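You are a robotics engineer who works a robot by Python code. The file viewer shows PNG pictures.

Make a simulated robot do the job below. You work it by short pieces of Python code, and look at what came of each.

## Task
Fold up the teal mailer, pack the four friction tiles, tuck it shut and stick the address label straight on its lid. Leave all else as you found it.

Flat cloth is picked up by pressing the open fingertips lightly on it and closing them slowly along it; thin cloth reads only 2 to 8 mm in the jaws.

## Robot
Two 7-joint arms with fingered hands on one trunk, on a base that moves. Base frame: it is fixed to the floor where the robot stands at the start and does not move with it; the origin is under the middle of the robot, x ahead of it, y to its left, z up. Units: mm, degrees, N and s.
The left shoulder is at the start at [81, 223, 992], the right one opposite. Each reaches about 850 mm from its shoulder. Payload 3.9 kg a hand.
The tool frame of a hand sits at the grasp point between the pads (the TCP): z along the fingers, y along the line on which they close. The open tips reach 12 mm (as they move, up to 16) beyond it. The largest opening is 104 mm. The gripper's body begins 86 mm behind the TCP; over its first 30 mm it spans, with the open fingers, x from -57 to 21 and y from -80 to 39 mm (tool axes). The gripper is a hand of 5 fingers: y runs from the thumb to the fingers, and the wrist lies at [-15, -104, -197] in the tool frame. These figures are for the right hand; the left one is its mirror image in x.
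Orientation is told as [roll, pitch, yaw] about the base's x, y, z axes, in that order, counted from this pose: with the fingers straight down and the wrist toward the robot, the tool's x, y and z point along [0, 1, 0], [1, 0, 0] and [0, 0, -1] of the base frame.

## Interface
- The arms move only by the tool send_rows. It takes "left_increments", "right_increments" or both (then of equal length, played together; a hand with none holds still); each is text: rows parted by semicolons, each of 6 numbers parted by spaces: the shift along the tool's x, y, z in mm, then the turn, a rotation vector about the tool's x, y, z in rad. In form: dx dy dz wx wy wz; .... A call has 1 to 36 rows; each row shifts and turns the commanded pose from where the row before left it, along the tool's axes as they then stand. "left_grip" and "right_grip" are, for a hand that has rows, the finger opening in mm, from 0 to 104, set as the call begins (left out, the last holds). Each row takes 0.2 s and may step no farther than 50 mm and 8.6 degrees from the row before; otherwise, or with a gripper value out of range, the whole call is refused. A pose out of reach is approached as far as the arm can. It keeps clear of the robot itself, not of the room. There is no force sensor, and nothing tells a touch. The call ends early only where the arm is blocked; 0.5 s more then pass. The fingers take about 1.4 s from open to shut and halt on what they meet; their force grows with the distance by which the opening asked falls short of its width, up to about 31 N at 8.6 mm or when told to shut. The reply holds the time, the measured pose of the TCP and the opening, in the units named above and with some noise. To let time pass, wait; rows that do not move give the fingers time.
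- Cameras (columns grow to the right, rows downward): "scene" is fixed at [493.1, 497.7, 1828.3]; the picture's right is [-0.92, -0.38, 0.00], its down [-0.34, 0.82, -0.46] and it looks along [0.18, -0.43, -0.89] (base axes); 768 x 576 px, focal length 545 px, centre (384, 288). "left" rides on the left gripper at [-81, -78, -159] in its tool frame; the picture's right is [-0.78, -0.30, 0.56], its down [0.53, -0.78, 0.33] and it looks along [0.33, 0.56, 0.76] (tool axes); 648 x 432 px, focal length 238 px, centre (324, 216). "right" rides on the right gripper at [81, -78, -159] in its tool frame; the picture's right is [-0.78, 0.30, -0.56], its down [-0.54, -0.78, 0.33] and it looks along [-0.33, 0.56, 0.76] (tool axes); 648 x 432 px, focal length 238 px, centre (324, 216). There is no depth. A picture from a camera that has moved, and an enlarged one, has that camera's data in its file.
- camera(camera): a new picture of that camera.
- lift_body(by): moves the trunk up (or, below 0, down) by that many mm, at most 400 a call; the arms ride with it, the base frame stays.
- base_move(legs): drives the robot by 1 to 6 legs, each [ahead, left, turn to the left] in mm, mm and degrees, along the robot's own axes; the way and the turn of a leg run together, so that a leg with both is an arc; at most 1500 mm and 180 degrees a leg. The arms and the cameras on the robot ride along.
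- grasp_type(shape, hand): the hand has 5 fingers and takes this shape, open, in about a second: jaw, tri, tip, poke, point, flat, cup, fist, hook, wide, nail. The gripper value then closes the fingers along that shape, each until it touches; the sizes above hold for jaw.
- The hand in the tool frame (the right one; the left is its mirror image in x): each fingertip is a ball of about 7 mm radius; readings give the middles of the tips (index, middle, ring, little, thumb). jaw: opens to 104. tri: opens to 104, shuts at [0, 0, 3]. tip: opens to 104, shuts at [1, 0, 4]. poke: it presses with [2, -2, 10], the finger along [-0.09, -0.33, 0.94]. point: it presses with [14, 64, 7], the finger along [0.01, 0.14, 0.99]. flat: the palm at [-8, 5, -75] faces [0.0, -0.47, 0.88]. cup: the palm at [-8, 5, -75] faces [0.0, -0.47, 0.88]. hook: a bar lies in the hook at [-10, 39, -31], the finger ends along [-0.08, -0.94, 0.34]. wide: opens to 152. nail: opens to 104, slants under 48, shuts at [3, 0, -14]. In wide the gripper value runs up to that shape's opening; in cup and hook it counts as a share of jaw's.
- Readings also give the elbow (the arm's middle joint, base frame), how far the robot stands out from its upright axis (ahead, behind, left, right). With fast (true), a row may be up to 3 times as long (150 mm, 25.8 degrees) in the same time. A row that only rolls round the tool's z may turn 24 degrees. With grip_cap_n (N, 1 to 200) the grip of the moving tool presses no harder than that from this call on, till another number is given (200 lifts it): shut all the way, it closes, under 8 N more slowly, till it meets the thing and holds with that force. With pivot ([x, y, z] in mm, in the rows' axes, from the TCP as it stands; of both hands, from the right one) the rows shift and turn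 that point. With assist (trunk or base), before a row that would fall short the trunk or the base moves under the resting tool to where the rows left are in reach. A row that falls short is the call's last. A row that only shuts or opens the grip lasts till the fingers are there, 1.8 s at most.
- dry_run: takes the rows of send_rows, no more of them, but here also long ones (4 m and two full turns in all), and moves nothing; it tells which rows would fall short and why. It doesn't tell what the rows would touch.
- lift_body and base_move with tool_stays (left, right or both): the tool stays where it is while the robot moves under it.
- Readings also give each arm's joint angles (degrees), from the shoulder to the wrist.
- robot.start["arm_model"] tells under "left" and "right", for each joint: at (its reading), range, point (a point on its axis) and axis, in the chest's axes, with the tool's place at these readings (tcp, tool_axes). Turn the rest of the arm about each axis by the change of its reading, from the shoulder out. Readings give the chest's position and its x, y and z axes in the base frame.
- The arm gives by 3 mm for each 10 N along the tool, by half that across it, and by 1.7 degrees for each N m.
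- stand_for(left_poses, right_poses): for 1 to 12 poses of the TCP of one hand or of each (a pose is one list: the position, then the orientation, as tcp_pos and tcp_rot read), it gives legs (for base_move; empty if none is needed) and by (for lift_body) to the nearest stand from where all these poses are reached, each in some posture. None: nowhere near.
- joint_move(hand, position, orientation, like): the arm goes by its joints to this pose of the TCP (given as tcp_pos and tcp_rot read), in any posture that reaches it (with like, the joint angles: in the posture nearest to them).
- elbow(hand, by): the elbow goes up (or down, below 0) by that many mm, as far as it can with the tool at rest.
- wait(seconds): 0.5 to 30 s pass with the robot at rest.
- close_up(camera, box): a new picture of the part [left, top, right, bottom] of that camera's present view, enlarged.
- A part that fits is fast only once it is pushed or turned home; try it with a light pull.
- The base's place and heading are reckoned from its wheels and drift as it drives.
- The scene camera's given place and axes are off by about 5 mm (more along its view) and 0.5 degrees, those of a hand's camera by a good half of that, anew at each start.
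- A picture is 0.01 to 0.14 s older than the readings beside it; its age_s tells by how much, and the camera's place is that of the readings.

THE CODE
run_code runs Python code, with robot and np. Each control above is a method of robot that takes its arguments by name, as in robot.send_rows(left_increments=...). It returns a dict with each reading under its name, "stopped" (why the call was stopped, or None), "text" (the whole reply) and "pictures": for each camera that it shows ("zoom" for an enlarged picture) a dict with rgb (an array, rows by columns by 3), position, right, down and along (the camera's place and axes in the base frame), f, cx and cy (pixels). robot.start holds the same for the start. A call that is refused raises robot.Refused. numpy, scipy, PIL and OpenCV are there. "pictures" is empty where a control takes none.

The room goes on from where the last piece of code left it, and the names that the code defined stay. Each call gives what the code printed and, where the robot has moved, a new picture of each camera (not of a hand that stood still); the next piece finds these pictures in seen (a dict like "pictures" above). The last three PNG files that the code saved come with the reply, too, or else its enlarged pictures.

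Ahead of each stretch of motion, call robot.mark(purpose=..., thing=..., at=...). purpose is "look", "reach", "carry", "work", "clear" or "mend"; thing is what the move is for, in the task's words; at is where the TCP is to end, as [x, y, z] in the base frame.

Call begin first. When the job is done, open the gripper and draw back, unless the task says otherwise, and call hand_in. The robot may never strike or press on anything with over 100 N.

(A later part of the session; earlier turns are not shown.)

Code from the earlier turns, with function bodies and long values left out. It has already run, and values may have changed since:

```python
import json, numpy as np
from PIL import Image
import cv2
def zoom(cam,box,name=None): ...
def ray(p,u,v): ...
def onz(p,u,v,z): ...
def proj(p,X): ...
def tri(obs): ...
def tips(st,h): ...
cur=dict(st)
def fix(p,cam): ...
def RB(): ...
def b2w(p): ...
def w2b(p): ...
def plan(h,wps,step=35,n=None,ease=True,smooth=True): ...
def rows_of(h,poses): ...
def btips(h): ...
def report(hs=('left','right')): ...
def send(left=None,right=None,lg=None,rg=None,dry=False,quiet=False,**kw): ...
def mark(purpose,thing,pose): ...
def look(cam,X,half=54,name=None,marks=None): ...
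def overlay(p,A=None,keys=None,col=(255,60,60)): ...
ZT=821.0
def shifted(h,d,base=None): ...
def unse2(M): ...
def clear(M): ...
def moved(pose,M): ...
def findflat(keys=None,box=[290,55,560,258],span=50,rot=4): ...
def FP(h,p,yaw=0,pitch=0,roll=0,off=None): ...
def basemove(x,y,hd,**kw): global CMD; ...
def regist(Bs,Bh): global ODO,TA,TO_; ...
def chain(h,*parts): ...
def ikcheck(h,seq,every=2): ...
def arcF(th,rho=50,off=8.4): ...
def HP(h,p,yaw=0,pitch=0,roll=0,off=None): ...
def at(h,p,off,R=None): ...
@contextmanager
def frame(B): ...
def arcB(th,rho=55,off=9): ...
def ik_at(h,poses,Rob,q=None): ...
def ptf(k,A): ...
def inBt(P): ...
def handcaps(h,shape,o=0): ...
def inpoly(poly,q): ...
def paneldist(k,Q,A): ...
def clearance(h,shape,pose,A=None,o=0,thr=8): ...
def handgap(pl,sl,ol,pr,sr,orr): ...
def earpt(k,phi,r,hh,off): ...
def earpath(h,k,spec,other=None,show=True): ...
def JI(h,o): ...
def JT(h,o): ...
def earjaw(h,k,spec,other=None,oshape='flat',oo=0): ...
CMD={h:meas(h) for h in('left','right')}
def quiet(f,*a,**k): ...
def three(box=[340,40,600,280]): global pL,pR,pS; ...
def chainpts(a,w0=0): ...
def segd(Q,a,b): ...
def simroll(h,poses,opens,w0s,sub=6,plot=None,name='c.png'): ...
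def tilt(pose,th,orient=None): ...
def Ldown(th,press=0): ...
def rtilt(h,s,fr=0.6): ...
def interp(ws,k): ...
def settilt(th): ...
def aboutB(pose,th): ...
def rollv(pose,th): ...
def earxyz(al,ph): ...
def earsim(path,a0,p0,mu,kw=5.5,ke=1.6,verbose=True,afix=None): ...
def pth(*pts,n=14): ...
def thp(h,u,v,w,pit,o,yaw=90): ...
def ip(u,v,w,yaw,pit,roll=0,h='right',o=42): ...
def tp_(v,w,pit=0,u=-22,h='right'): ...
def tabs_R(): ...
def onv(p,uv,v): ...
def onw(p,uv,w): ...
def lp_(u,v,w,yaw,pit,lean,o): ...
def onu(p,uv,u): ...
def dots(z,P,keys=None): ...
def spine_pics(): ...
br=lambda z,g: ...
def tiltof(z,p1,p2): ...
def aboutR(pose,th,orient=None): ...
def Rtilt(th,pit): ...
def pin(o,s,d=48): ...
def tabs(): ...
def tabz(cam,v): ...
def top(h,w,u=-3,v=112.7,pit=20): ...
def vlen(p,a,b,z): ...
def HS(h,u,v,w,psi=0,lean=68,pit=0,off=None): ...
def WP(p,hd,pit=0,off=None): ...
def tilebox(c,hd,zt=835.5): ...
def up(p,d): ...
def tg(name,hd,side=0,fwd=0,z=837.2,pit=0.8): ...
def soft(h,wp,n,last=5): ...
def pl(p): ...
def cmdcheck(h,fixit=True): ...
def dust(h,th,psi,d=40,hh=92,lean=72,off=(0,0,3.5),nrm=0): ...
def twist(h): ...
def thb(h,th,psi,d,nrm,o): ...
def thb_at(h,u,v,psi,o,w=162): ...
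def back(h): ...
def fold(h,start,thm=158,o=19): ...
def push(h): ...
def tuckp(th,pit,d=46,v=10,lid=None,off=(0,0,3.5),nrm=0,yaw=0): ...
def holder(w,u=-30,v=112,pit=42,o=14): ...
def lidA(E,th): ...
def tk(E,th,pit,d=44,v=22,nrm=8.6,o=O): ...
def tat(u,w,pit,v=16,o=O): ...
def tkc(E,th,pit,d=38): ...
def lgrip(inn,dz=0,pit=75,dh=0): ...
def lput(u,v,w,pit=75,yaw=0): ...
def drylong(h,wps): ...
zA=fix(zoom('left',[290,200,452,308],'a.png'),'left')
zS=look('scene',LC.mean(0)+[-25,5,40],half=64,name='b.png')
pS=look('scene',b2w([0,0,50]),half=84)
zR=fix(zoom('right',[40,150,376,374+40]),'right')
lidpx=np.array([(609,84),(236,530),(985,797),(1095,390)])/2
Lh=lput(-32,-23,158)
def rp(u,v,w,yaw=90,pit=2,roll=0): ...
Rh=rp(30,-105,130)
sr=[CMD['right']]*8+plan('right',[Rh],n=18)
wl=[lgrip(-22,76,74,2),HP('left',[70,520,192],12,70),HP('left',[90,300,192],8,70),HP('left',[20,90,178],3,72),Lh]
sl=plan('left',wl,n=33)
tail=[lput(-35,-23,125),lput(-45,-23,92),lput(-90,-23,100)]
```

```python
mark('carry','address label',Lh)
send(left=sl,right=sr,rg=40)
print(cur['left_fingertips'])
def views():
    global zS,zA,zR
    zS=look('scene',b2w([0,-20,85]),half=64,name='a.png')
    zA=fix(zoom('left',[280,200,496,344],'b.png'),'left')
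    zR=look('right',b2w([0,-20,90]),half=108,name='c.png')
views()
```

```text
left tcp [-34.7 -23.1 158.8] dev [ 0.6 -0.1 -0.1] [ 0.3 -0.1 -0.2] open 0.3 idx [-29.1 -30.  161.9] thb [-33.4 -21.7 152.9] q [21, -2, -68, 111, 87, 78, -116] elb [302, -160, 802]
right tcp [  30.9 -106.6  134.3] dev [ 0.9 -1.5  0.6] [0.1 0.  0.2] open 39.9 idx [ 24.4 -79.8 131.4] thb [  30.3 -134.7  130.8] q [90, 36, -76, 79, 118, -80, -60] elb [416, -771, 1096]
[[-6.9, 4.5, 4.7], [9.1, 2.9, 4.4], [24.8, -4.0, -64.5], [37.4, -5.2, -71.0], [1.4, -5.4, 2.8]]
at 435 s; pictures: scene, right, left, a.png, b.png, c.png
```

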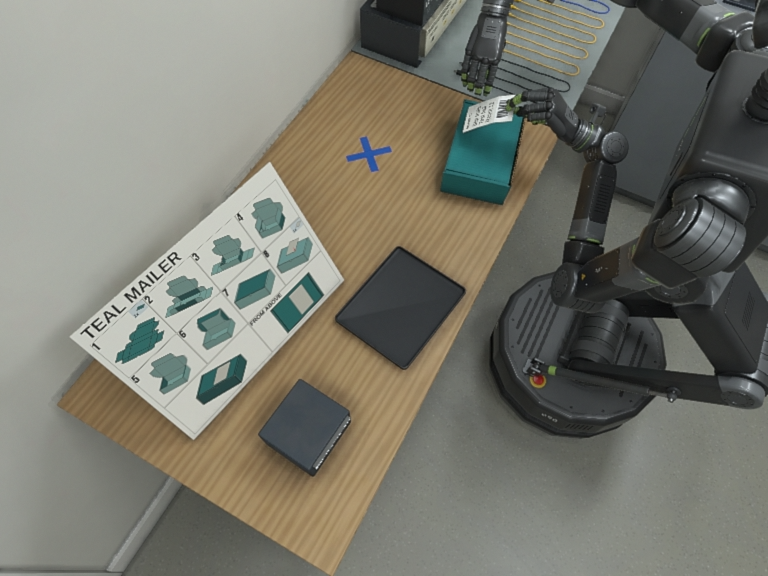

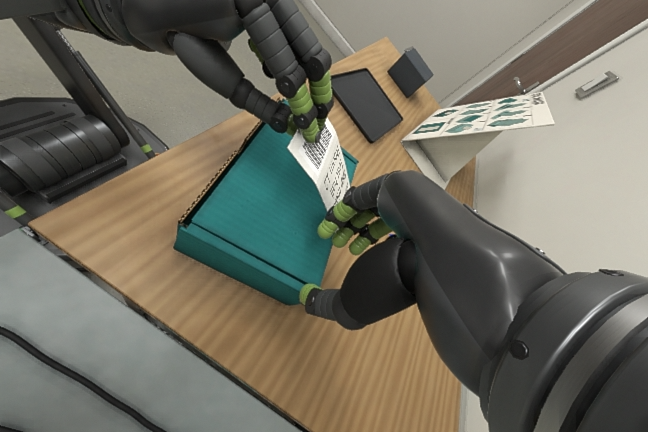

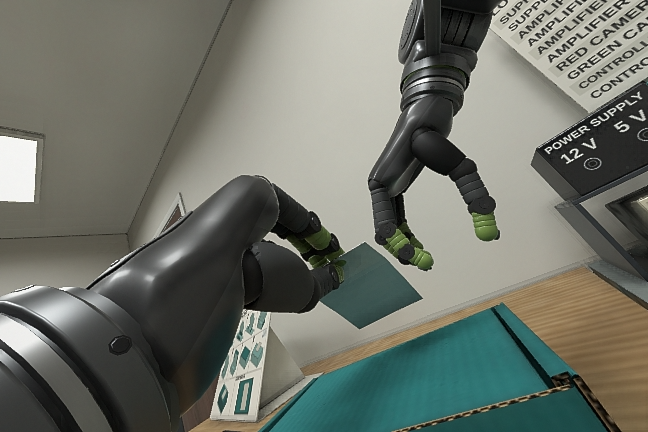

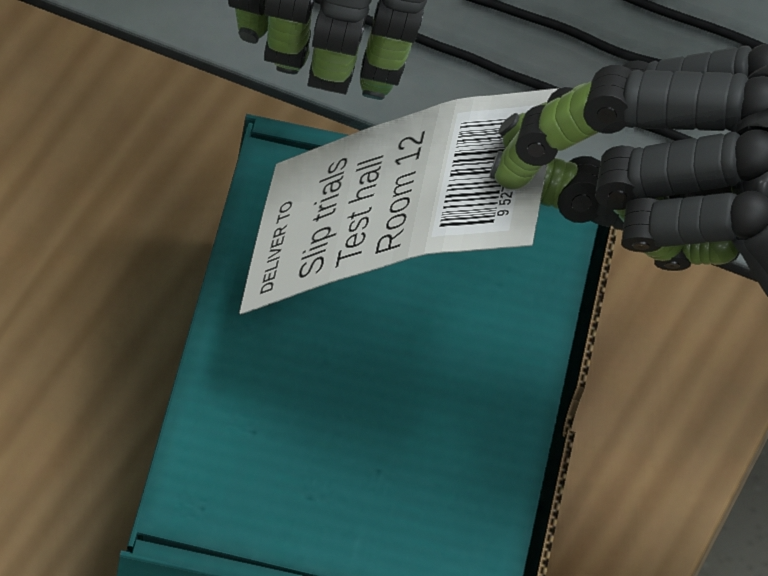

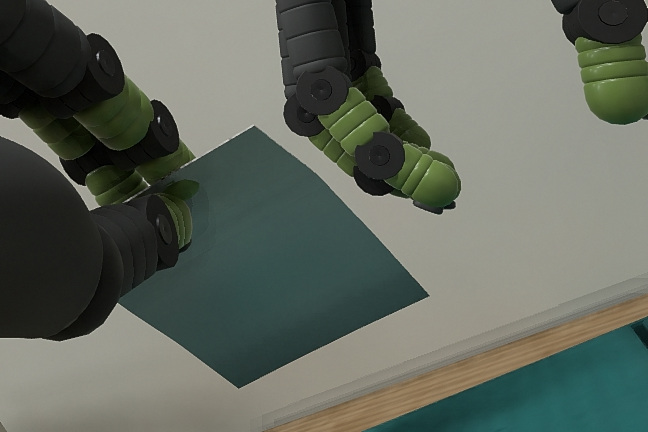

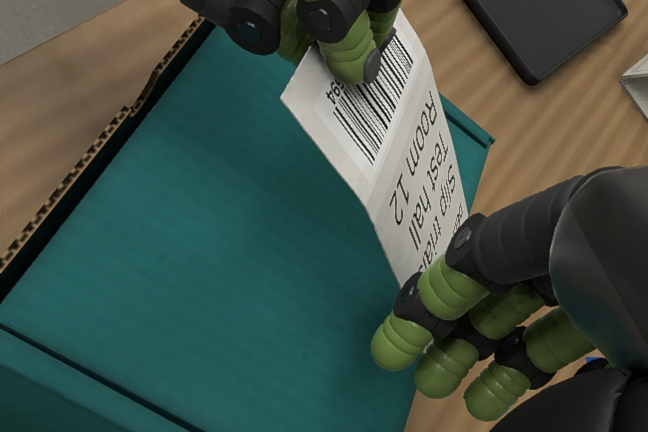

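```python
T={}
T['F1']=tri([(zS,276,165),(zA,429,295)]); T['F2']=tri([(zS,240,313),(zA,238,387)])
T['N1']=tri([(zS,557,89),(zA,253,125),(zR,280,97)]); T['N1b']=tri([(zA,253,125),(zR,280,97)]); T['K1']=tri([(zS,452,100),(zA,318,175),(zR,366,208)])
for k,v in T.items(): print(k,w2b(v[0]).round(1),v[1])
F1,F2=w2b(T['F1'][0]),w2b(T['F2'][0]); print(np.linalg.norm(F1-F2),np.degrees(np.arctan2(*(F2-F1)[[1,0]]))-90)
for w in (158,160,162,164): print(w,w2b(onz(zS,532,245,ZT+w)).round(1))
# lid corners as the scene camera sees them
for q,w in (((455,137),71),((849,228),67),((323,598),71),((748,692),67)): print(w2b(onz(pS,q[0]/1.5,q[1]/1.5,ZT+w)).round(1))
pLf=fix(robot.camera(camera='left')['pictures']['left'],'left'); pRf=fix(robot.camera(camera='right')['pictures']['right'],'right')
Image.fromarray(cv2.resize(overlay(pLf,keys=['lid','F','sR','sL']),None,fx=2,fy=2,interpolation=cv2.INTER_CUBIC)).save('a.png')
Image.fromarray(cv2.resize(overlay(pRf,keys=['lid','F','sR','sL']),None,fx=2,fy=2,interpolation=cv2.INTER_CUBIC)).save('b.png')
```

```text
F1 [ 52.3 -57.7 100.8] [1. 1.]
F2 [51.2 17.8 99.7] [1.1 1.1]
N1 [-41.9 -58.4 160.3] [1.  1.2 0.9]
N1b [-42.2 -59.2 161. ] [0.8 0.8]
K1 [ -6.  -58.2 146.4] [0.8 1.2 0.8]
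75.5207256321071 0.8374698378842851
158 [-44.7  17.8 158. ]
160 [-44.6  19.8 160. ]
162 [-44.5  21.9 162. ]
164 [-44.4  24.  164. ]
[ 64.8 -99.8  71. ]
[-72.3 -98.   67. ]
[ 66.4 109.4  71. ]
[-70.5 107.5  67. ]
at 435 s; pictures: a.png, b.png
```

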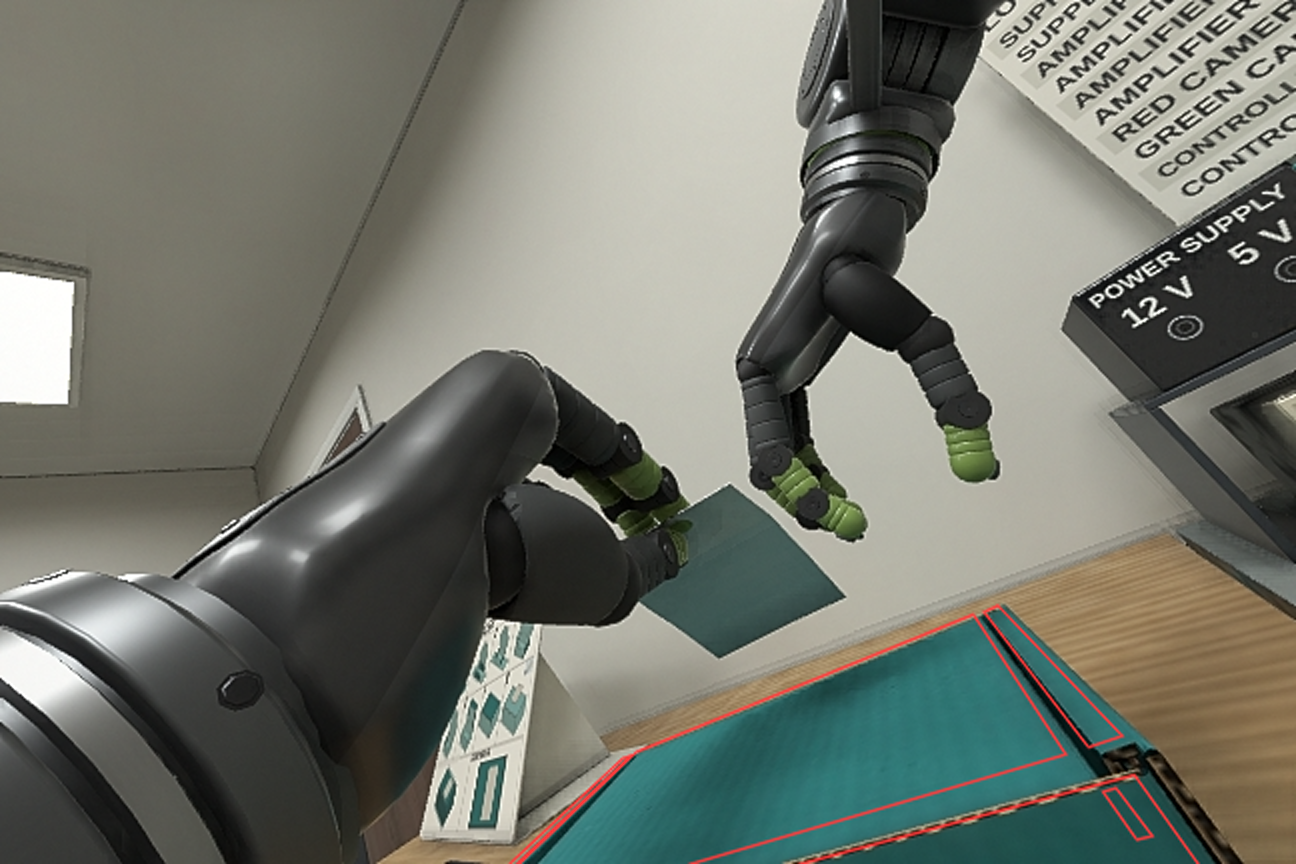

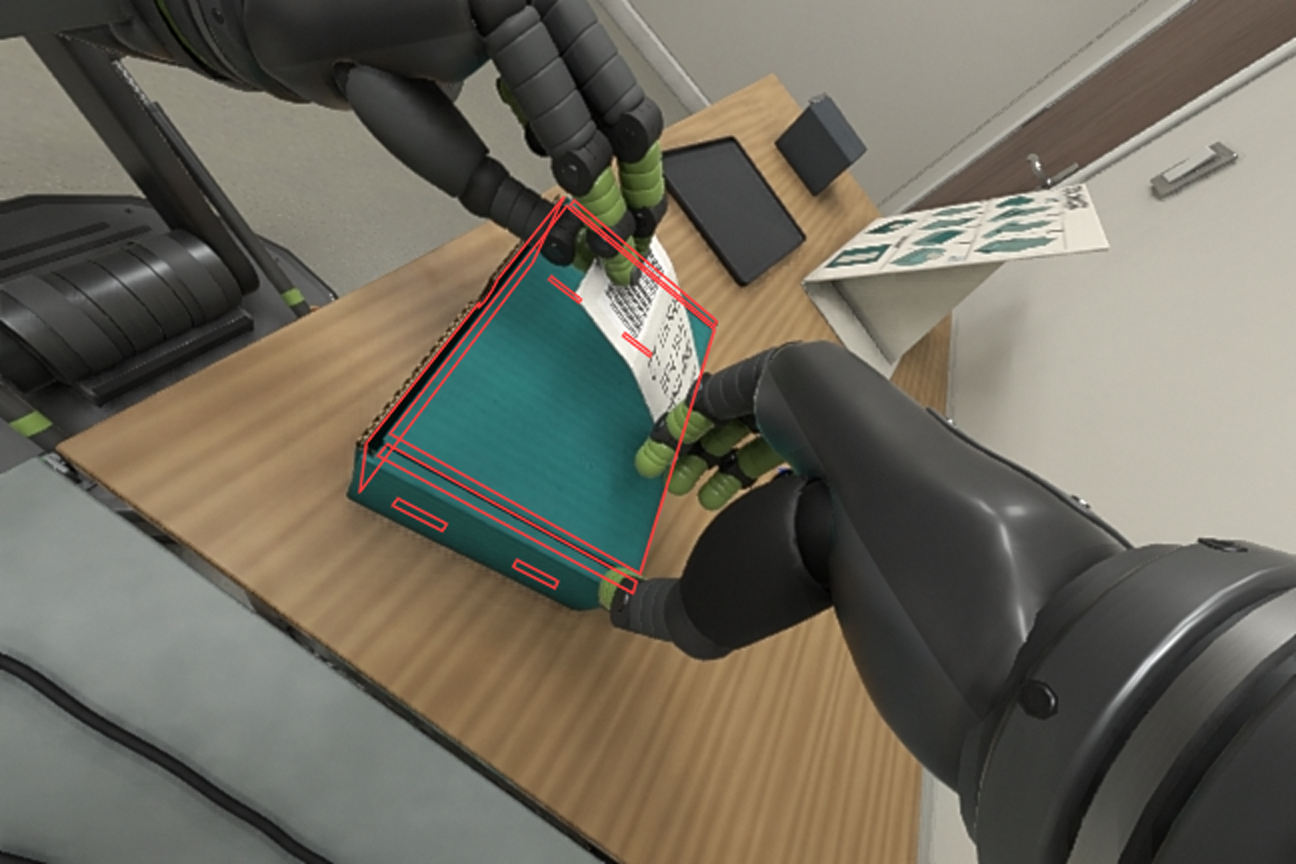

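```python
y=1.2; v=-22.3
arc=[lput(-28.6,v,135,75,y),lput(-28.8,v,128,75,y),lput(-35,v,119,75,y),lput(-39.7,v,110,75,y),lput(-45,v,94,75,y)]
print(clearance('left','tri',arc[-1],o=0,thr=12)); print(clearance('left','tri',lput(-45,v,98,75,y),o=12,thr=12)); print(clearance('left','tri',lput(-75,v,101,75,y),o=12,thr=12))
s=interp([CMD['left']]+arc,[3,1,2,2,4])
mark('carry','address label',arc[-1])
send(left=s)
views()
```

```text
['F:thb2 6', 'lid:thb2 6', 'tuck:thb2 7', 'table:wrist 1']
['F:thb2 6', 'lid:thb 5', 'tuck:thb2 7', 'table:wrist 5']
['F:thb 12', 'lid:thb 11', 'table:wrist 8']
left tcp [-49.2 -23.3  96.1] dev [-0.8 -1.1  1.2] [ 0.   0.1 -0.1] open 0.3 idx [-43.6 -30.3  99.2] thb [-47.8 -21.9  90.2] q [18, 1, -72, 105, 83, 80, -105] elb [284, -141, 796]
at 438 s; pictures: scene, left, a.png, b.png, c.png
```

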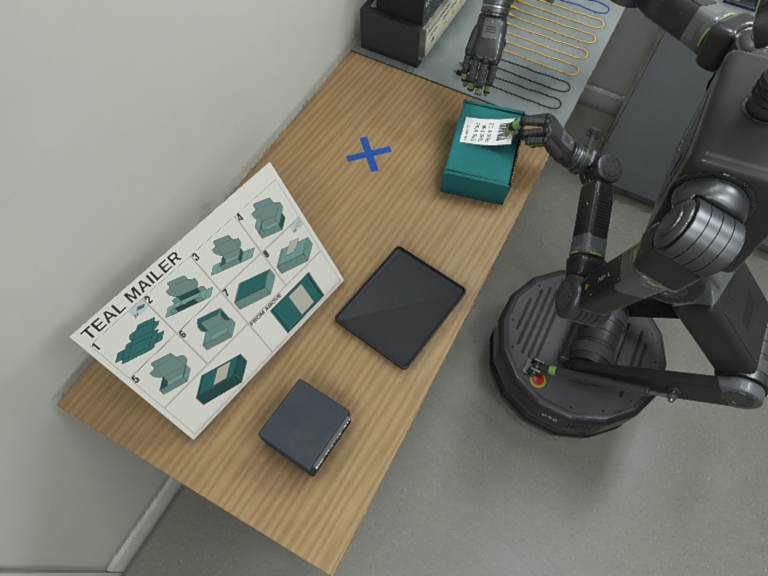

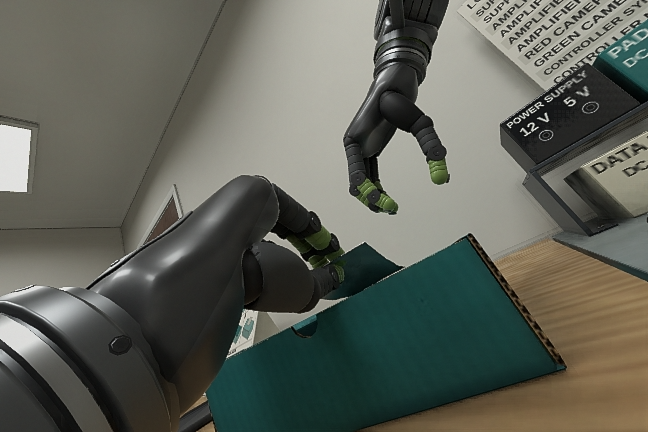

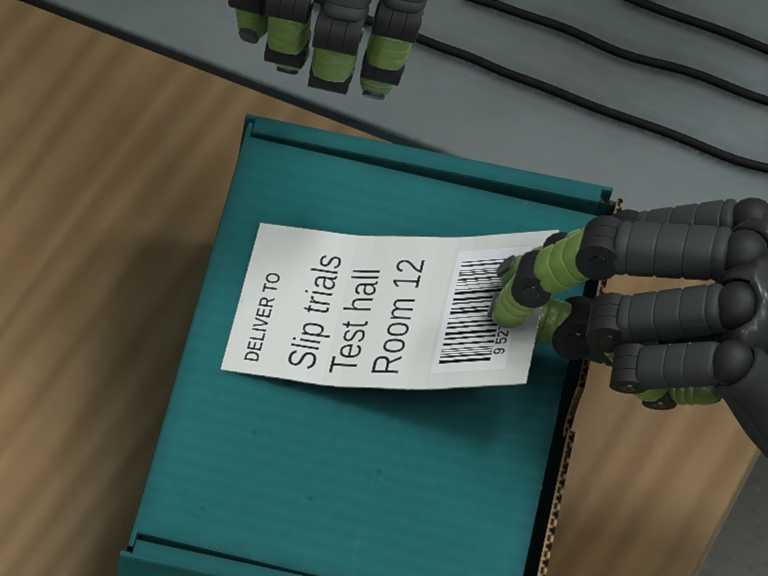

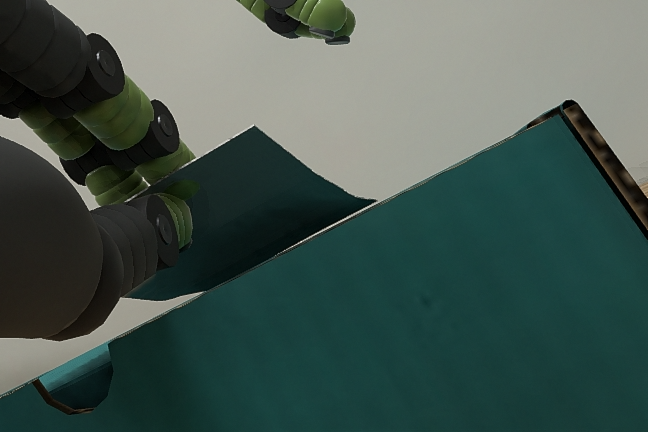

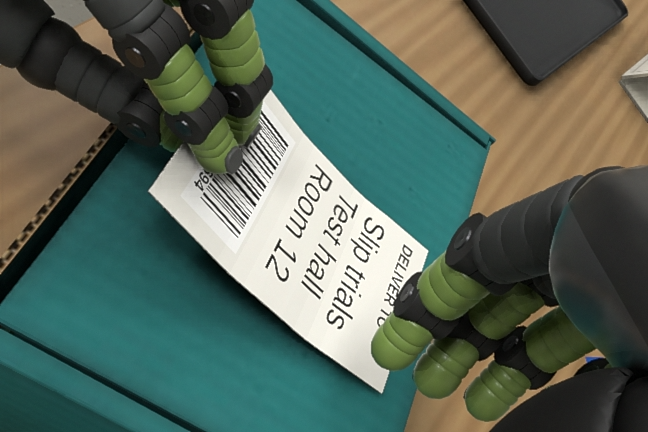

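```python
for nm,p,qs in (('scene',zS,((260,223),(221,369))),('right',zR,((383,393),(428,251)))):
    a,b=[w2b(onz(p,*q,ZT+70.5)) for q in qs]; print(nm,a.round(1),b.round(1),np.linalg.norm(a-b).round(1),np.degrees(np.arctan2(*(b-a)[[1,0]]))-90)
for q1,q2 in (((260,223),(383,393)),((221,369),(428,251)),((558,230),(149,190))):
    X,e=tri([(zS,*q1),(zR,*q2)]); print(w2b(X).round(1),e)
# lid's back edge in the scene picture
a,b=[w2b(onz(zS,*q,ZT+70)) for q in ((243,140),(131,535))]; print(a.round(1),b.round(1),np.degrees(np.arctan2(*(b-a)[[1,0]]))-90)
Rp=[rp(33,-40,112),rp(33,-20,92),rp(33,-20,78),rp(33,-20,72.5)]
print([handgap(CMD['left'],'tri',0,p,'jaw',40) for p in Rp])
for p in Rp[-1:]: print(w2b(p[0]+np.array(cur['right_fingertips'])@p[1].T).round(1))
```

```text
scene [ 53.9 -56.6  70.5] [53.8 20.2 70.5] 76.7 0.09395353112820715
right [ 55.2 -58.2  70.5] [53.8 16.6 70.5] 74.8 1.045769287607385
[ 54.7 -57.7  69.8] [0.8 0.8]
[54.3 18.3 68.7] [0.4 0.4]
[-55.9 -57.1  95.6] [0.3 0.3]
[ 68.9 -98.6  70. ] [ 69.8 106.5  70. ] -0.24693206423538072
[(56, 'mid', 'idx'), (56, 'mid', 'idx'), (56, 'ring', 'idx'), (55, 'ring', 'idx2')]
[[ 26.6   6.7  73.2]
 [ 43.9   6.4  73.1]
 [ 60.    7.6  76.2]
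 [ 75.9   9.8  89.3]
 [ 32.3 -48.2  72.7]]
at 438 s; pictures: none, as the robot has not moved
```

```python
Rp=[rp(33,-45,112),rp(33,-19,90),rp(33,-19,77),rp(33,-19,70)]
s=interp([CMD['right']]+Rp,[3,2,1,2])
mark('work','address label',Rp[-1])
send(right=s)
print(btips('right'))
views()
for c in ([lput(-45,v,98,75,y),lput(-72,v,102,75,y),lput(-95,v+10,120,73,y)],):
    print(drylong('left',c))
```

```text
right tcp [ 33.4 -19.2  81.1] dev [ 0.4 -0.   7.4] [-0.1 -0.2  0.1] open 40.7 idx [27.   7.6 78.1] thb [ 32.7 -47.5  77.6] q [86, 27, -79, 81, 111, -70, -54] elb [440, -729, 1074]
[[ 27.    7.6  78.1]
 [ 44.3   7.4  78. ]
 [ 60.4   8.6  81.1]
 [ 76.2  10.9  94.3]
 [ 32.7 -47.5  77.6]]
every row is in reach
at 440 s; pictures: scene, right, a.png, b.png, c.png
```

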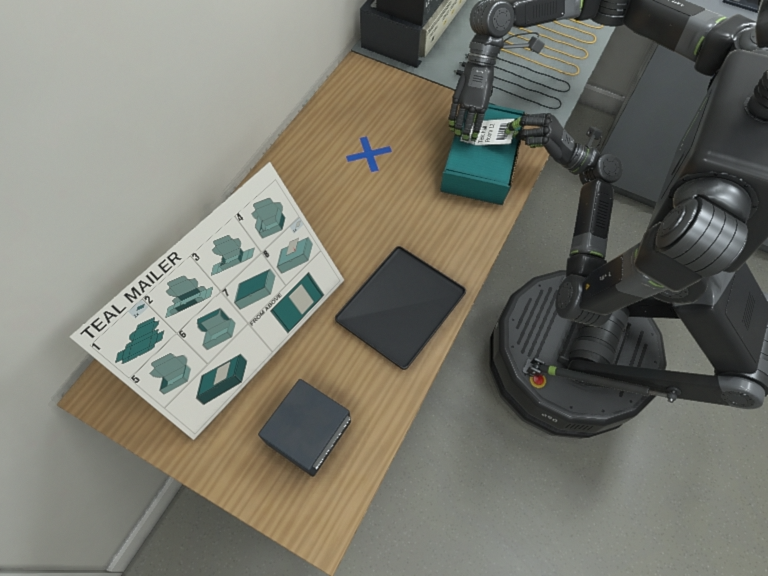

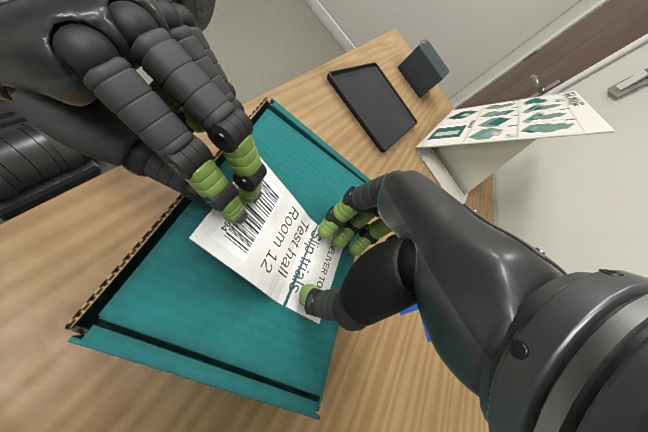

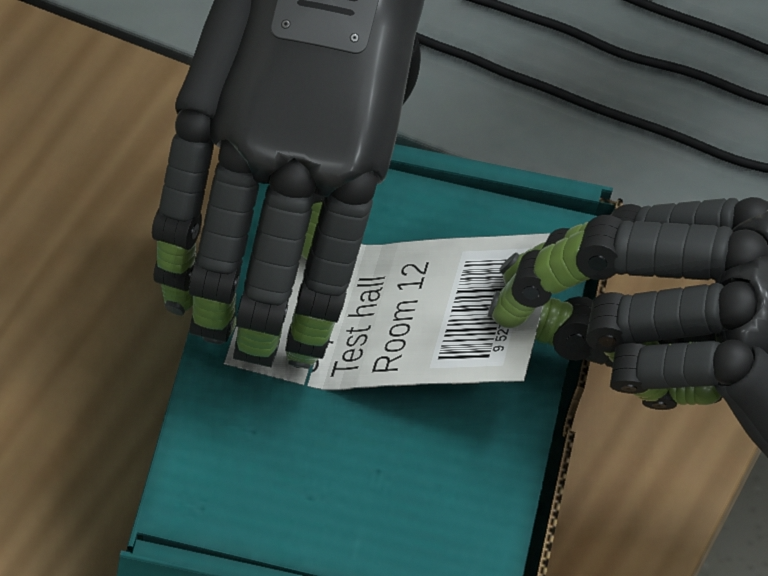

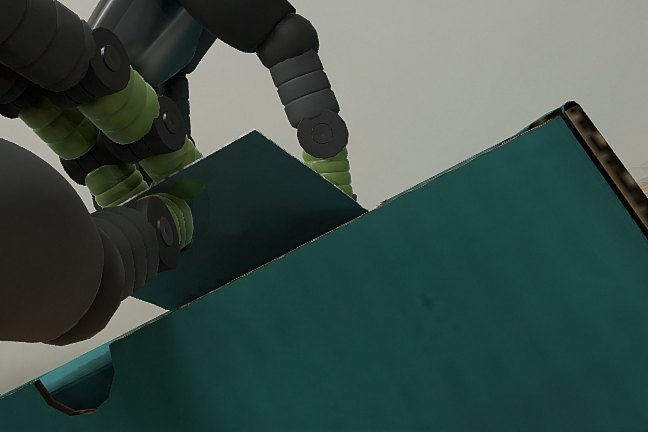

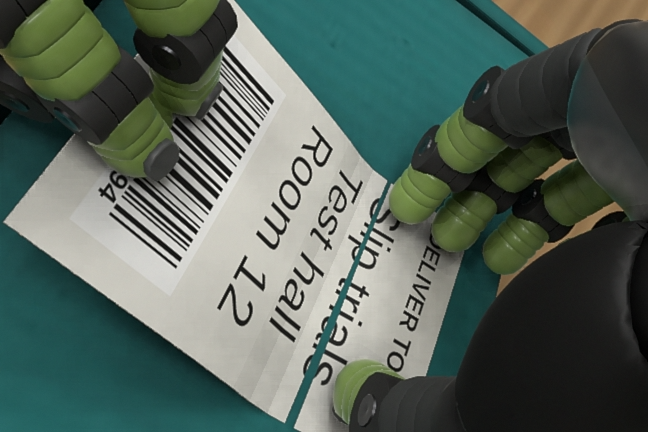

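```python
out0=[lput(-62,v,97,75,y),lput(-88,v,102,75,y)]
cands={'a':[HP('left',[-105,10,140],8,70),HP('left',[-70,130,200],15,60),HP('left',[-20,240,210],20,55)],
'b':[HP('left',[-100,0,150],3,72),HP('left',[-30,130,200],5,68),HP('left',[20,240,210],8,62)],
'c':[HP('left',[-110,0,140],15,65),HP('left',[-110,90,200],30,55),HP('left',[-90,190,220],40,45)],
'd':[HP('left',[-110,-10,135],5,70),HP('left',[-115,50,200],8,65),HP('left',[-100,120,240],10,60)],
'e':[HP('left',[-110,-10,135],5,72),HP('left',[-100,60,190],2,72),HP('left',[-70,170,210],0,70)],
}
for k,c in cands.items():
    s=plan('left',out0+c,n=18); print(k,robot.dry_run(left_increments=rows_of('left',s)[0])['text'].split('\n')[0])
print(handgap(lput(-88,v,102,75,y),'tri',10,rp(-42,-19,75),'jaw',40))
```

```text
a left hand would fall short: row 9, 10, 11, 12, 13, 14, 15, 16, 17, 18 (row 9: joint 4 at its end (1 is at the shoulder); short by 11.0 mm and 1.0 degrees; the last pose is in reach with the trunk moved by 150.0 mm; with assist the robot looks for a place from which the rows are in reach)
b left hand would fall short: row 12, 13, 14, 15, 16, 17, 18 (row 12: joint 4 at its end (1 is at the shoulder); short by 25.0 mm and 1.0 degrees; the last pose is in reach with the trunk moved by 100.0 mm; with assist the robot looks for a place from which the rows are in reach)
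c left hand would fall short: row 8, 9, 10, 11, 12, 13, 14, 15, 16, 17, 18 (row 8: the arm would meet the robot's body; short by 5.0 mm and 1.0 degrees; the last pose is in reach with the trunk moved by -200.0 mm; with assist the robot looks for a place from which the rows are in reach)
d left hand would fall short: row 8, 9, 10, 11, 12, 13, 14, 15, 16, 17, 18 (row 8: the arm would meet the robot's body; short by 7.0 mm and 0.0 degrees; the last pose is in reach with the trunk moved by 150.0 mm; with assist the robot looks for a place from which the rows are in reach)
e left hand would fall short: row 12, 13, 16, 17, 18 (row 12: the arm would meet the robot's body; short by 14.0 mm and 0.0 degrees; the last pose is in reach with the trunk moved by 100.0 mm; with assist the robot looks for a place from which the rows are in reach)
(21, 'ring', 'idx2')
at 440 s; pictures: scene
```

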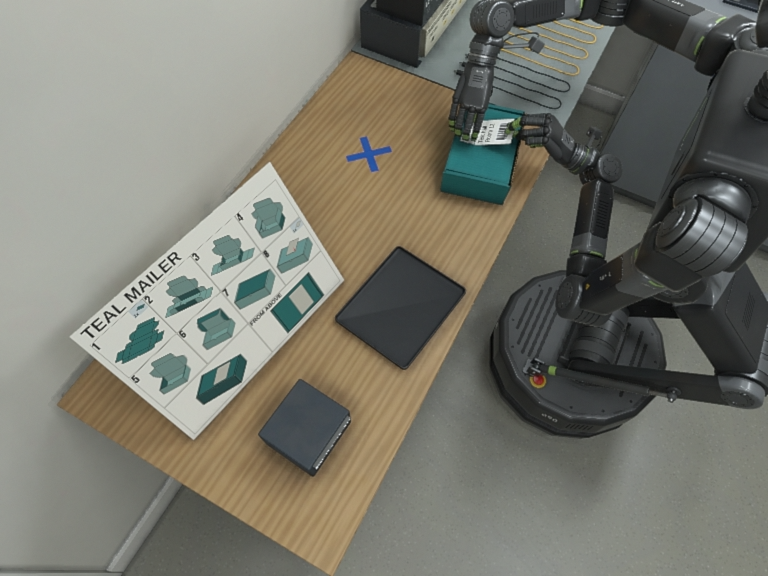

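```python
out0=[lput(-62,v,97,75,y),lput(-82,v,102,75,y)]
cands={'a':[HP('left',[-75,20,135],2,74),HP('left',[-10,120,155],3,72),HP('left',[50,240,160],5,72)],
'b':[HP('left',[-80,20,125],0,75),HP('left',[-30,130,135],0,75),HP('left',[20,240,140],0,75)],
'c':[HP('left',[-80,20,130],0,75),HP('left',[-20,120,150],0,75),HP('left',[30,220,150],0,75)],
'd':[HP('left',[-110,-20,106],0,75),HP('left',[-135,-10,112],0,75)],
}
for k,c in cands.items():
    s=plan('left',out0+c,n=16); print(k,robot.dry_run(left_increments=rows_of('left',s)[0])['text'].split('\n')[0])
    print('   ',[clearance('left','tri',p,o=10,thr=8) for p in s[:10:2]])
```

```text
a every row is in reach
    [['F:thb 8', 'lid:thb 6', 'tuck:thb 7', 'table:wrist 4'], [], [], [], []]
b every row is in reach
    [['F:thb 8', 'lid:thb 6', 'tuck:thb 7', 'table:wrist 4'], [], [], [], []]
c every row is in reach
    [['F:thb 8', 'lid:thb 6', 'tuck:thb 7', 'table:wrist 4'], [], [], [], []]
d every row is in reach
    [['F:thb2 4', 'lid:thb 3', 'tuck:thb 4', 'table:wrist 2'], ['F:thb 7', 'lid:thb 5', 'tuck:thb 7', 'table:wrist 4'], ['table:wrist 6'], [], []]
at 440 s; pictures: scene
```

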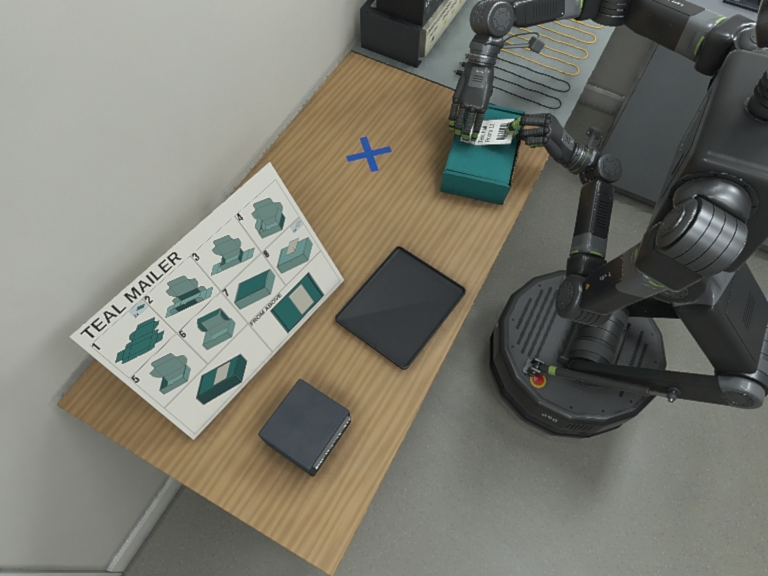

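```python
Lo=lput(-86,v,103,75,y)
s=[CMD['left']]*2+interp([CMD['left'],lput(-62,v,96.5,75,y),Lo],[3,3])
mark('clear','address label',Lo)
send(left=s,lg=10)
views()
```

```text
left tcp [-89.3 -23.1 104.2] dev [ 0.1 -0.8  0.3] [-0.1  0.1 -0.1] open 9.6 idx [-82.1 -32.  114.2] thb [-90.2 -23.6  90.6] q [15, 0, -76, 107, 79, 83, -108] elb [267, -147, 791]
at 443 s; pictures: scene, left, a.png, b.png, c.png
```

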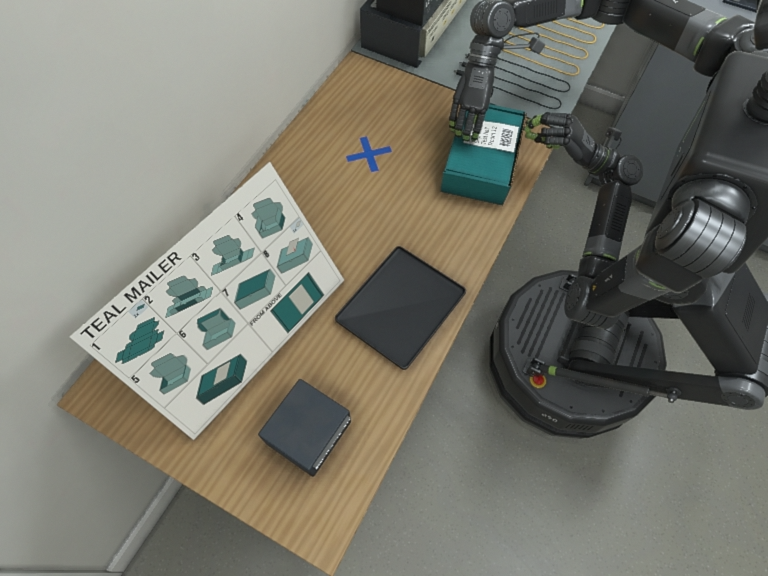

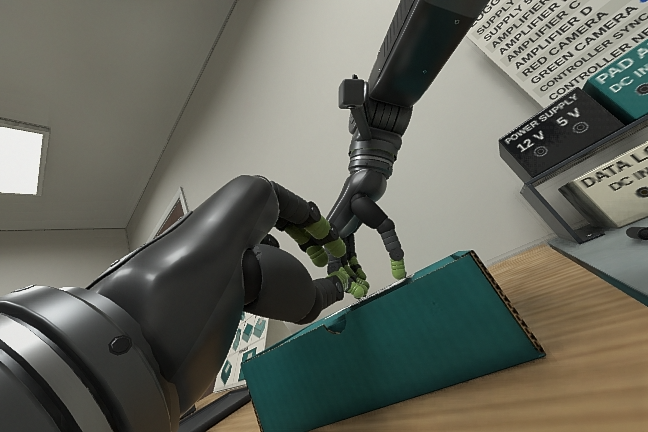

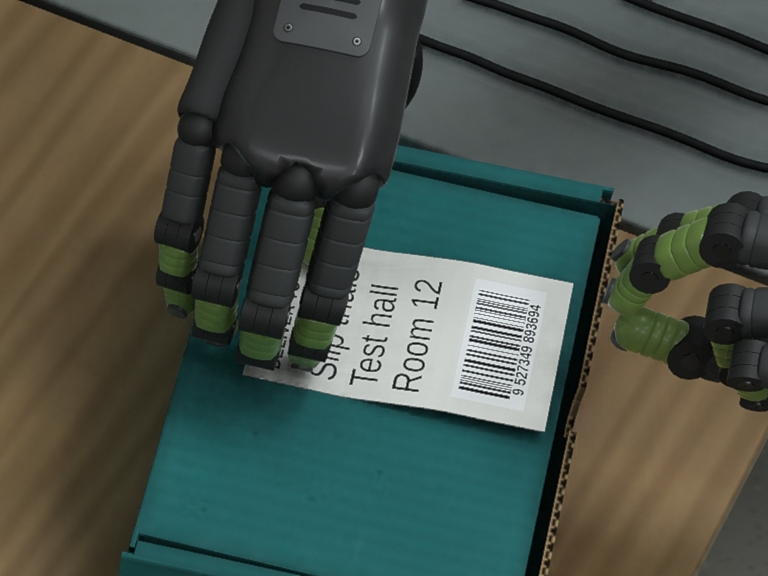

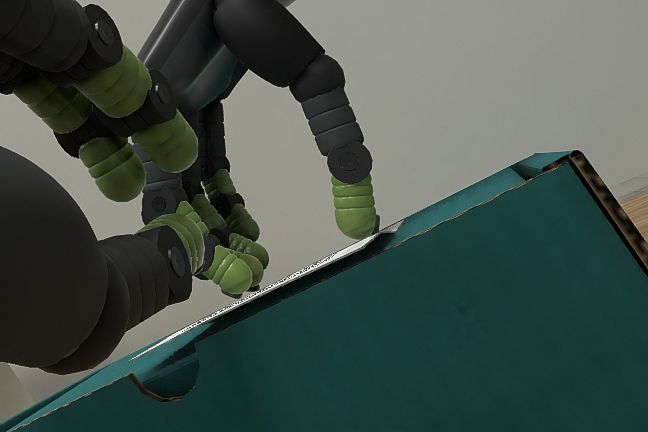

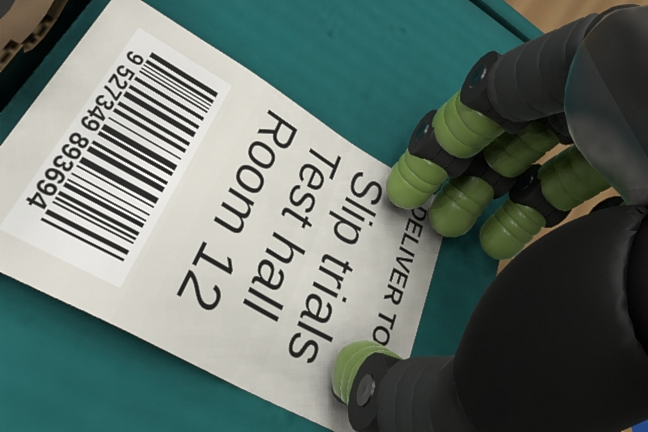

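```python
report(); print(btips('right'))
zS=look('scene',b2w([0,-20,72]),half=44,name='a.png')
pRf=fix(zoom('right',[140,140,380,330],'b.png'),'right')
zA=fix(zoom('left',[310,260,430,340],'c.png'),'left')
print(pRf['rgb'].shape)
```

```text
left tcp [-89.3 -23.1 104.2] dev [ 0.1 -0.8  0.3] [-0.1  0.1 -0.1] open 9.6 idx [-82.1 -32.  114.2] thb [-90.2 -23.6  90.6] q [15, 0, -76, 107, 79, 83, -108] elb [267, -147, 791]
right tcp [ 32.2 -17.3  80.9] dev [-0.8  1.8  7.2] [-0.2 -0.1  0. ] open 39.6 idx [25.8  9.5 77.8] thb [ 32.6 -43.2  77.2] q [87, 28, -81, 82, 112, -70, -54] elb [440, -731, 1077]
[[ 25.8   9.5  77.8]
 [ 43.1   9.2  77.8]
 [ 59.2  10.4  80.8]
 [ 75.1  12.7  93.9]
 [ 32.6 -43.2  77.2]]
(432, 648, 3)
at 443 s; pictures: a.png, b.png, c.png
```

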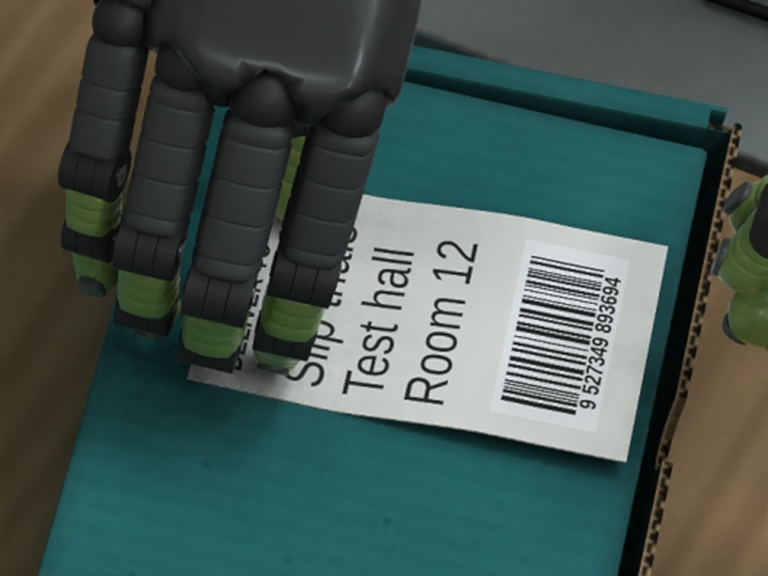

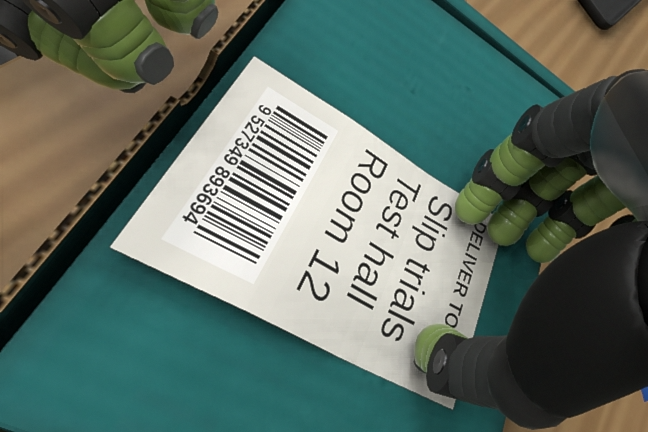

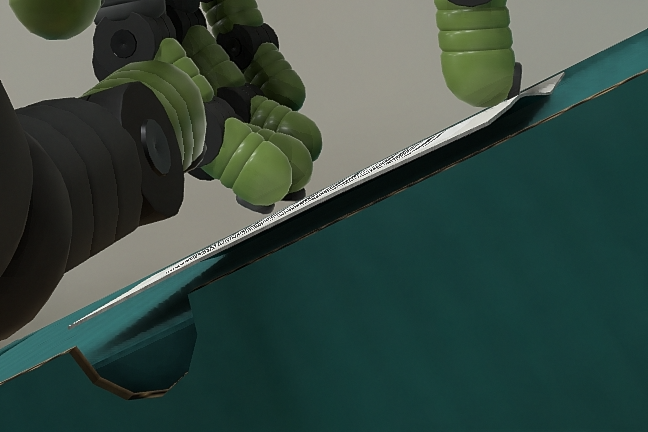

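```python
C={}
for k,q1,q2 in (('N1',(667,246),(110,247)),('N2',(626,461),(254,57))):
    X,e=tri([(zS,*q1),(pRf,*q2)]); C[k]=w2b(X); print(k,w2b(X).round(1),e)
print('F2 scene',w2b(onz(zS,187,379,ZT+69.5)).round(1),'F1 right',w2b(onz(pRf,453,408,ZT+69.5)).round(1))
print(tri([(zA,70,326),(zS,626,461),(pRf,254,57)]))
print('lid front right',w2b(onz(zS,705,152,ZT+67)).round(1))
print(np.degrees(np.arctan2(*(C['N2']-C['N1'])[[1,0]]))-90)
```

```text
N1 [-67.4 -58.7  69.6] [0. 0.]
N2 [-68.4  17.2  69.8] [0.2 0.2]
F2 scene [45.5 19.8 69.5] F1 right [ 46.1 -56.6  69.5]
(array([ 528.9, -389.6,  891.3]), array([1.6, 1.2, 0.8]))
lid front right [-72.3 -97.5  67. ]
0.7990869400055516
at 443 s; pictures: none, as the robot has not moved
```

```python
s=interp([CMD['right'],shifted('right',[6,0,0])],[3])
mark('mend','address label',s[-1])
send(right=s); print(btips('right'))
zS=look('scene',b2w([0,-20,72]),half=44,name='a.png')
pRf=fix(zoom('right',[120,140,380,330],'b.png'),'right')
zA=fix(zoom('left',[310,260,430,340],'c.png'),'left')
```

```text
right tcp [ 37.9 -16.2  81.7] dev [-1.1  2.9  8. ] [-0.2 -0.1  0. ] open 40.8 idx [31.5 10.6 78.6] thb [ 37.4 -43.7  77.4] q [87, 27, -80, 80, 112, -70, -54] elb [444, -724, 1074]
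[[ 31.5  10.6  78.6]
 [ 48.8  10.3  78.6]
 [ 64.9  11.5  81.6]
 [ 80.7  13.8  94.7]
 [ 37.4 -43.7  77.4]]
at 445 s; pictures: scene, right, a.png, b.png, c.png
```

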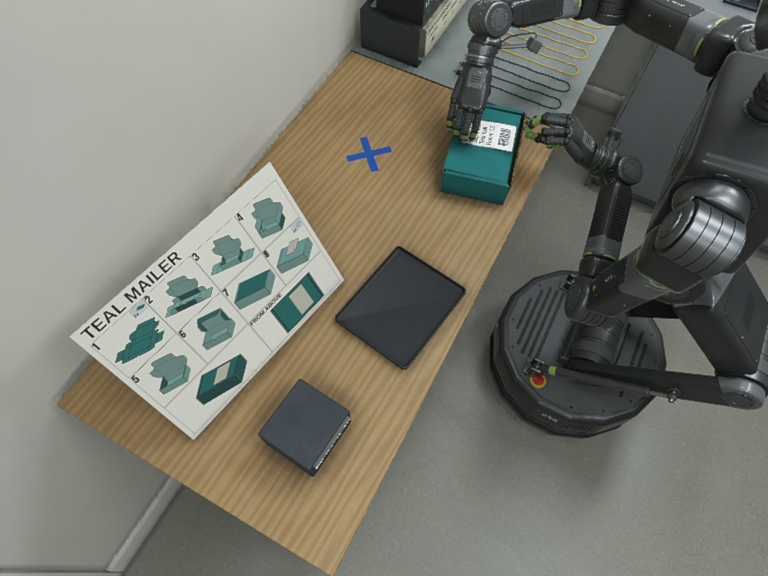

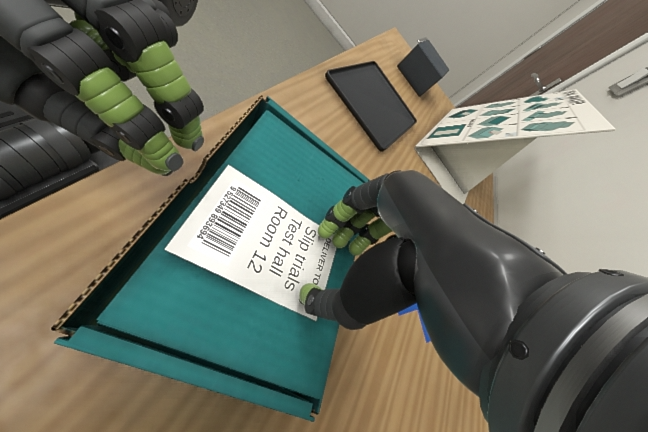

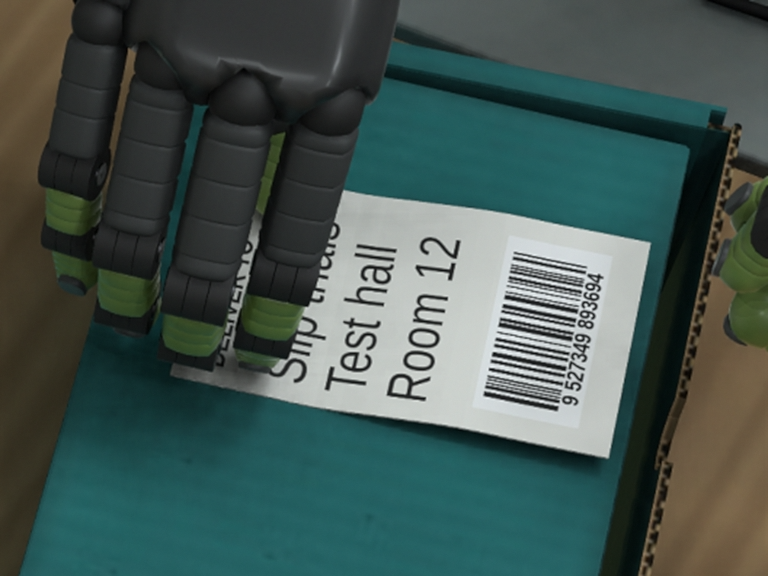

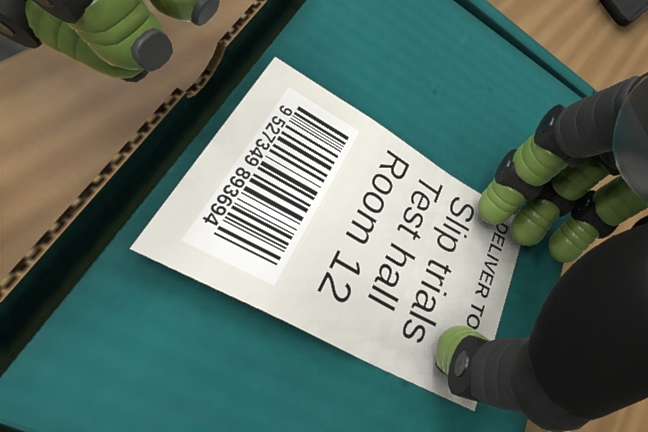

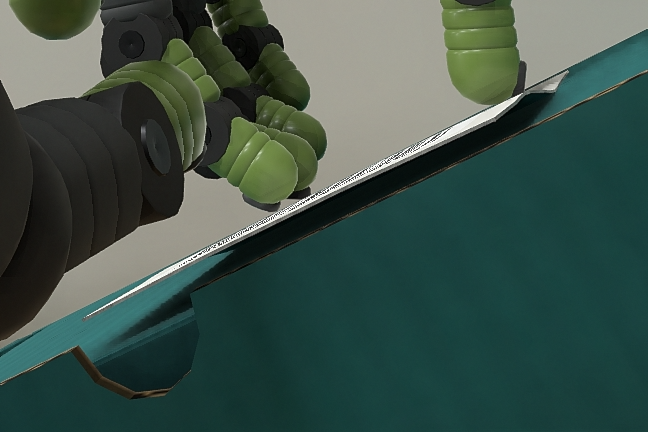

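```python
def onv(p,q,v):
    o,d=ray(p,*q); o=w2b(o); d=RB().T@d; return (o+d*(v-o[1])/d[1]).round(1)
print(w2b(zA['position']).round(1))
for q,v in (((568,72),-56.5),((555,91),-57),((522,95),-58),((494,121),-58.5),((85,318),17.2)): print(onv(zA,q,v))
zA2=fix(zoom('left',[372,265,426,301],'a.png'),'left')
for k,q1,q2 in (('N1',(650,242),(130,249)),('N2',(609,457),(275,57))):
    X,e=tri([(zS,*q1),(pRf,*q2)]); C[k]=w2b(X); print(k,w2b(X).round(1),e)
print('lid front right',w2b(onz(zS,688,148,ZT+67)).round(1))
```

```text
[-262.5  -99.9   75.7]
[ 64.5 -56.5  68.5]
[ 28.2 -57.   67.2]
[-15.2 -58.   70.3]
[-51.9 -58.5  69.6]
[-58.   17.2  70.6]
N1 [-62.7 -60.4  68.2] [0.2 0.2]
N2 [-63.8  16.1  68.7] [0. 0.]
lid front right [-67.7 -97.7  67. ]
at 445 s; pictures: a.png
```

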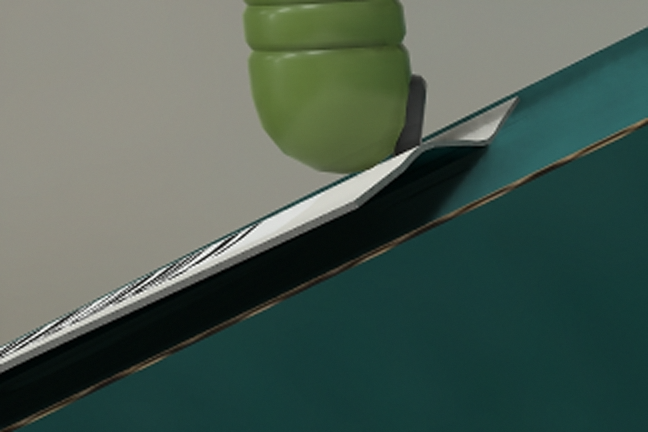

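```python
s=interp([CMD['right'],shifted('right',[-7,0,0])],[3])
mark('mend','teal mailer',s[-1])
send(right=s)
d1=interp([CMD['right'],rp(31,-19,86),rp(8,-20,93),rp(-13,-20,85),rp(-13,-20,70)],[2,1,1,3]); d1+=[d1[-1]]*2
d2=interp([d1[-1],rp(-14,-20,85),rp(-33,-20,91),rp(-52,-20,83),rp(-52,-20,68)],[2,1,1,3]); d2+=[d2[-1]]*1
Lb=HP('left',[-138,-12,113],0,75)
sl=plan('left',[Lb],n=7)
send(left=sl,right=d1+d2,dry=True)
mark('work','address label',d2[-1])
send(left=sl,right=d1+d2,lg=30)
print(btips('right'))
zS=look('scene',b2w([0,-20,72]),half=54,name='a.png')
zR=look('right',b2w([0,-20,70]),half=130,name='b.png')
zA=look('left',b2w([-20,-20,70]),half=54,name='c.png')
```

```text
right tcp [ 32.5 -16.2  81.1] dev [0.5 2.9 7.4] [-0.1 -0.4  0.2] open 42.0 idx [26.  10.6 78. ] thb [ 36.4 -43.9  77.8] q [87, 28, -80, 82, 112, -70, -54] elb [442, -728, 1075]
every row is in reach
left fingertips at the last pose, as now bent (base frame): [[470.0, -434.0, 945.0], [468.0, -416.0, 945.0], [405.0, -407.0, 942.0], [397.0, -397.0, 943.0], [462.0, -426.0, 921.0]]
right fingertips at the last pose, as now bent (base frame): [[541.0, -398.0, 890.0], [557.0, -396.0, 890.0], [573.0, -395.0, 894.0], [589.0, -390.0, 906.0], [557.0, -452.0, 890.0]]
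left tcp [-138.   -13.3  113.2] dev [-0.  -1.3  0.2] [ 0.1  0.1 -0.1] open 29.6 idx [-127.3  -21.9  133.4] thb [-141.2  -13.2   89.7] q [10, -1, -81, 110, 73, 87, -112] elb [237, -147, 791]
right tcp [-51.6 -21.3  77.4] dev [ 0.4 -1.2  5.7] [-0.2 -0.3  0.1] open 42.5 idx [-58.    5.5  74.3] thb [-51.5 -49.1  74.4] q [84, 38, -81, 104, 108, -64, -43] elb [406, -777, 1070]
[[-58.    5.5  74.3]
 [-40.7   5.2  74.3]
 [-24.6   6.5  77.4]
 [ -8.8   8.8  90.6]
 [-51.5 -49.1  74.4]]
at 449 s; pictures: scene, right, left, a.png, b.png, c.png
```

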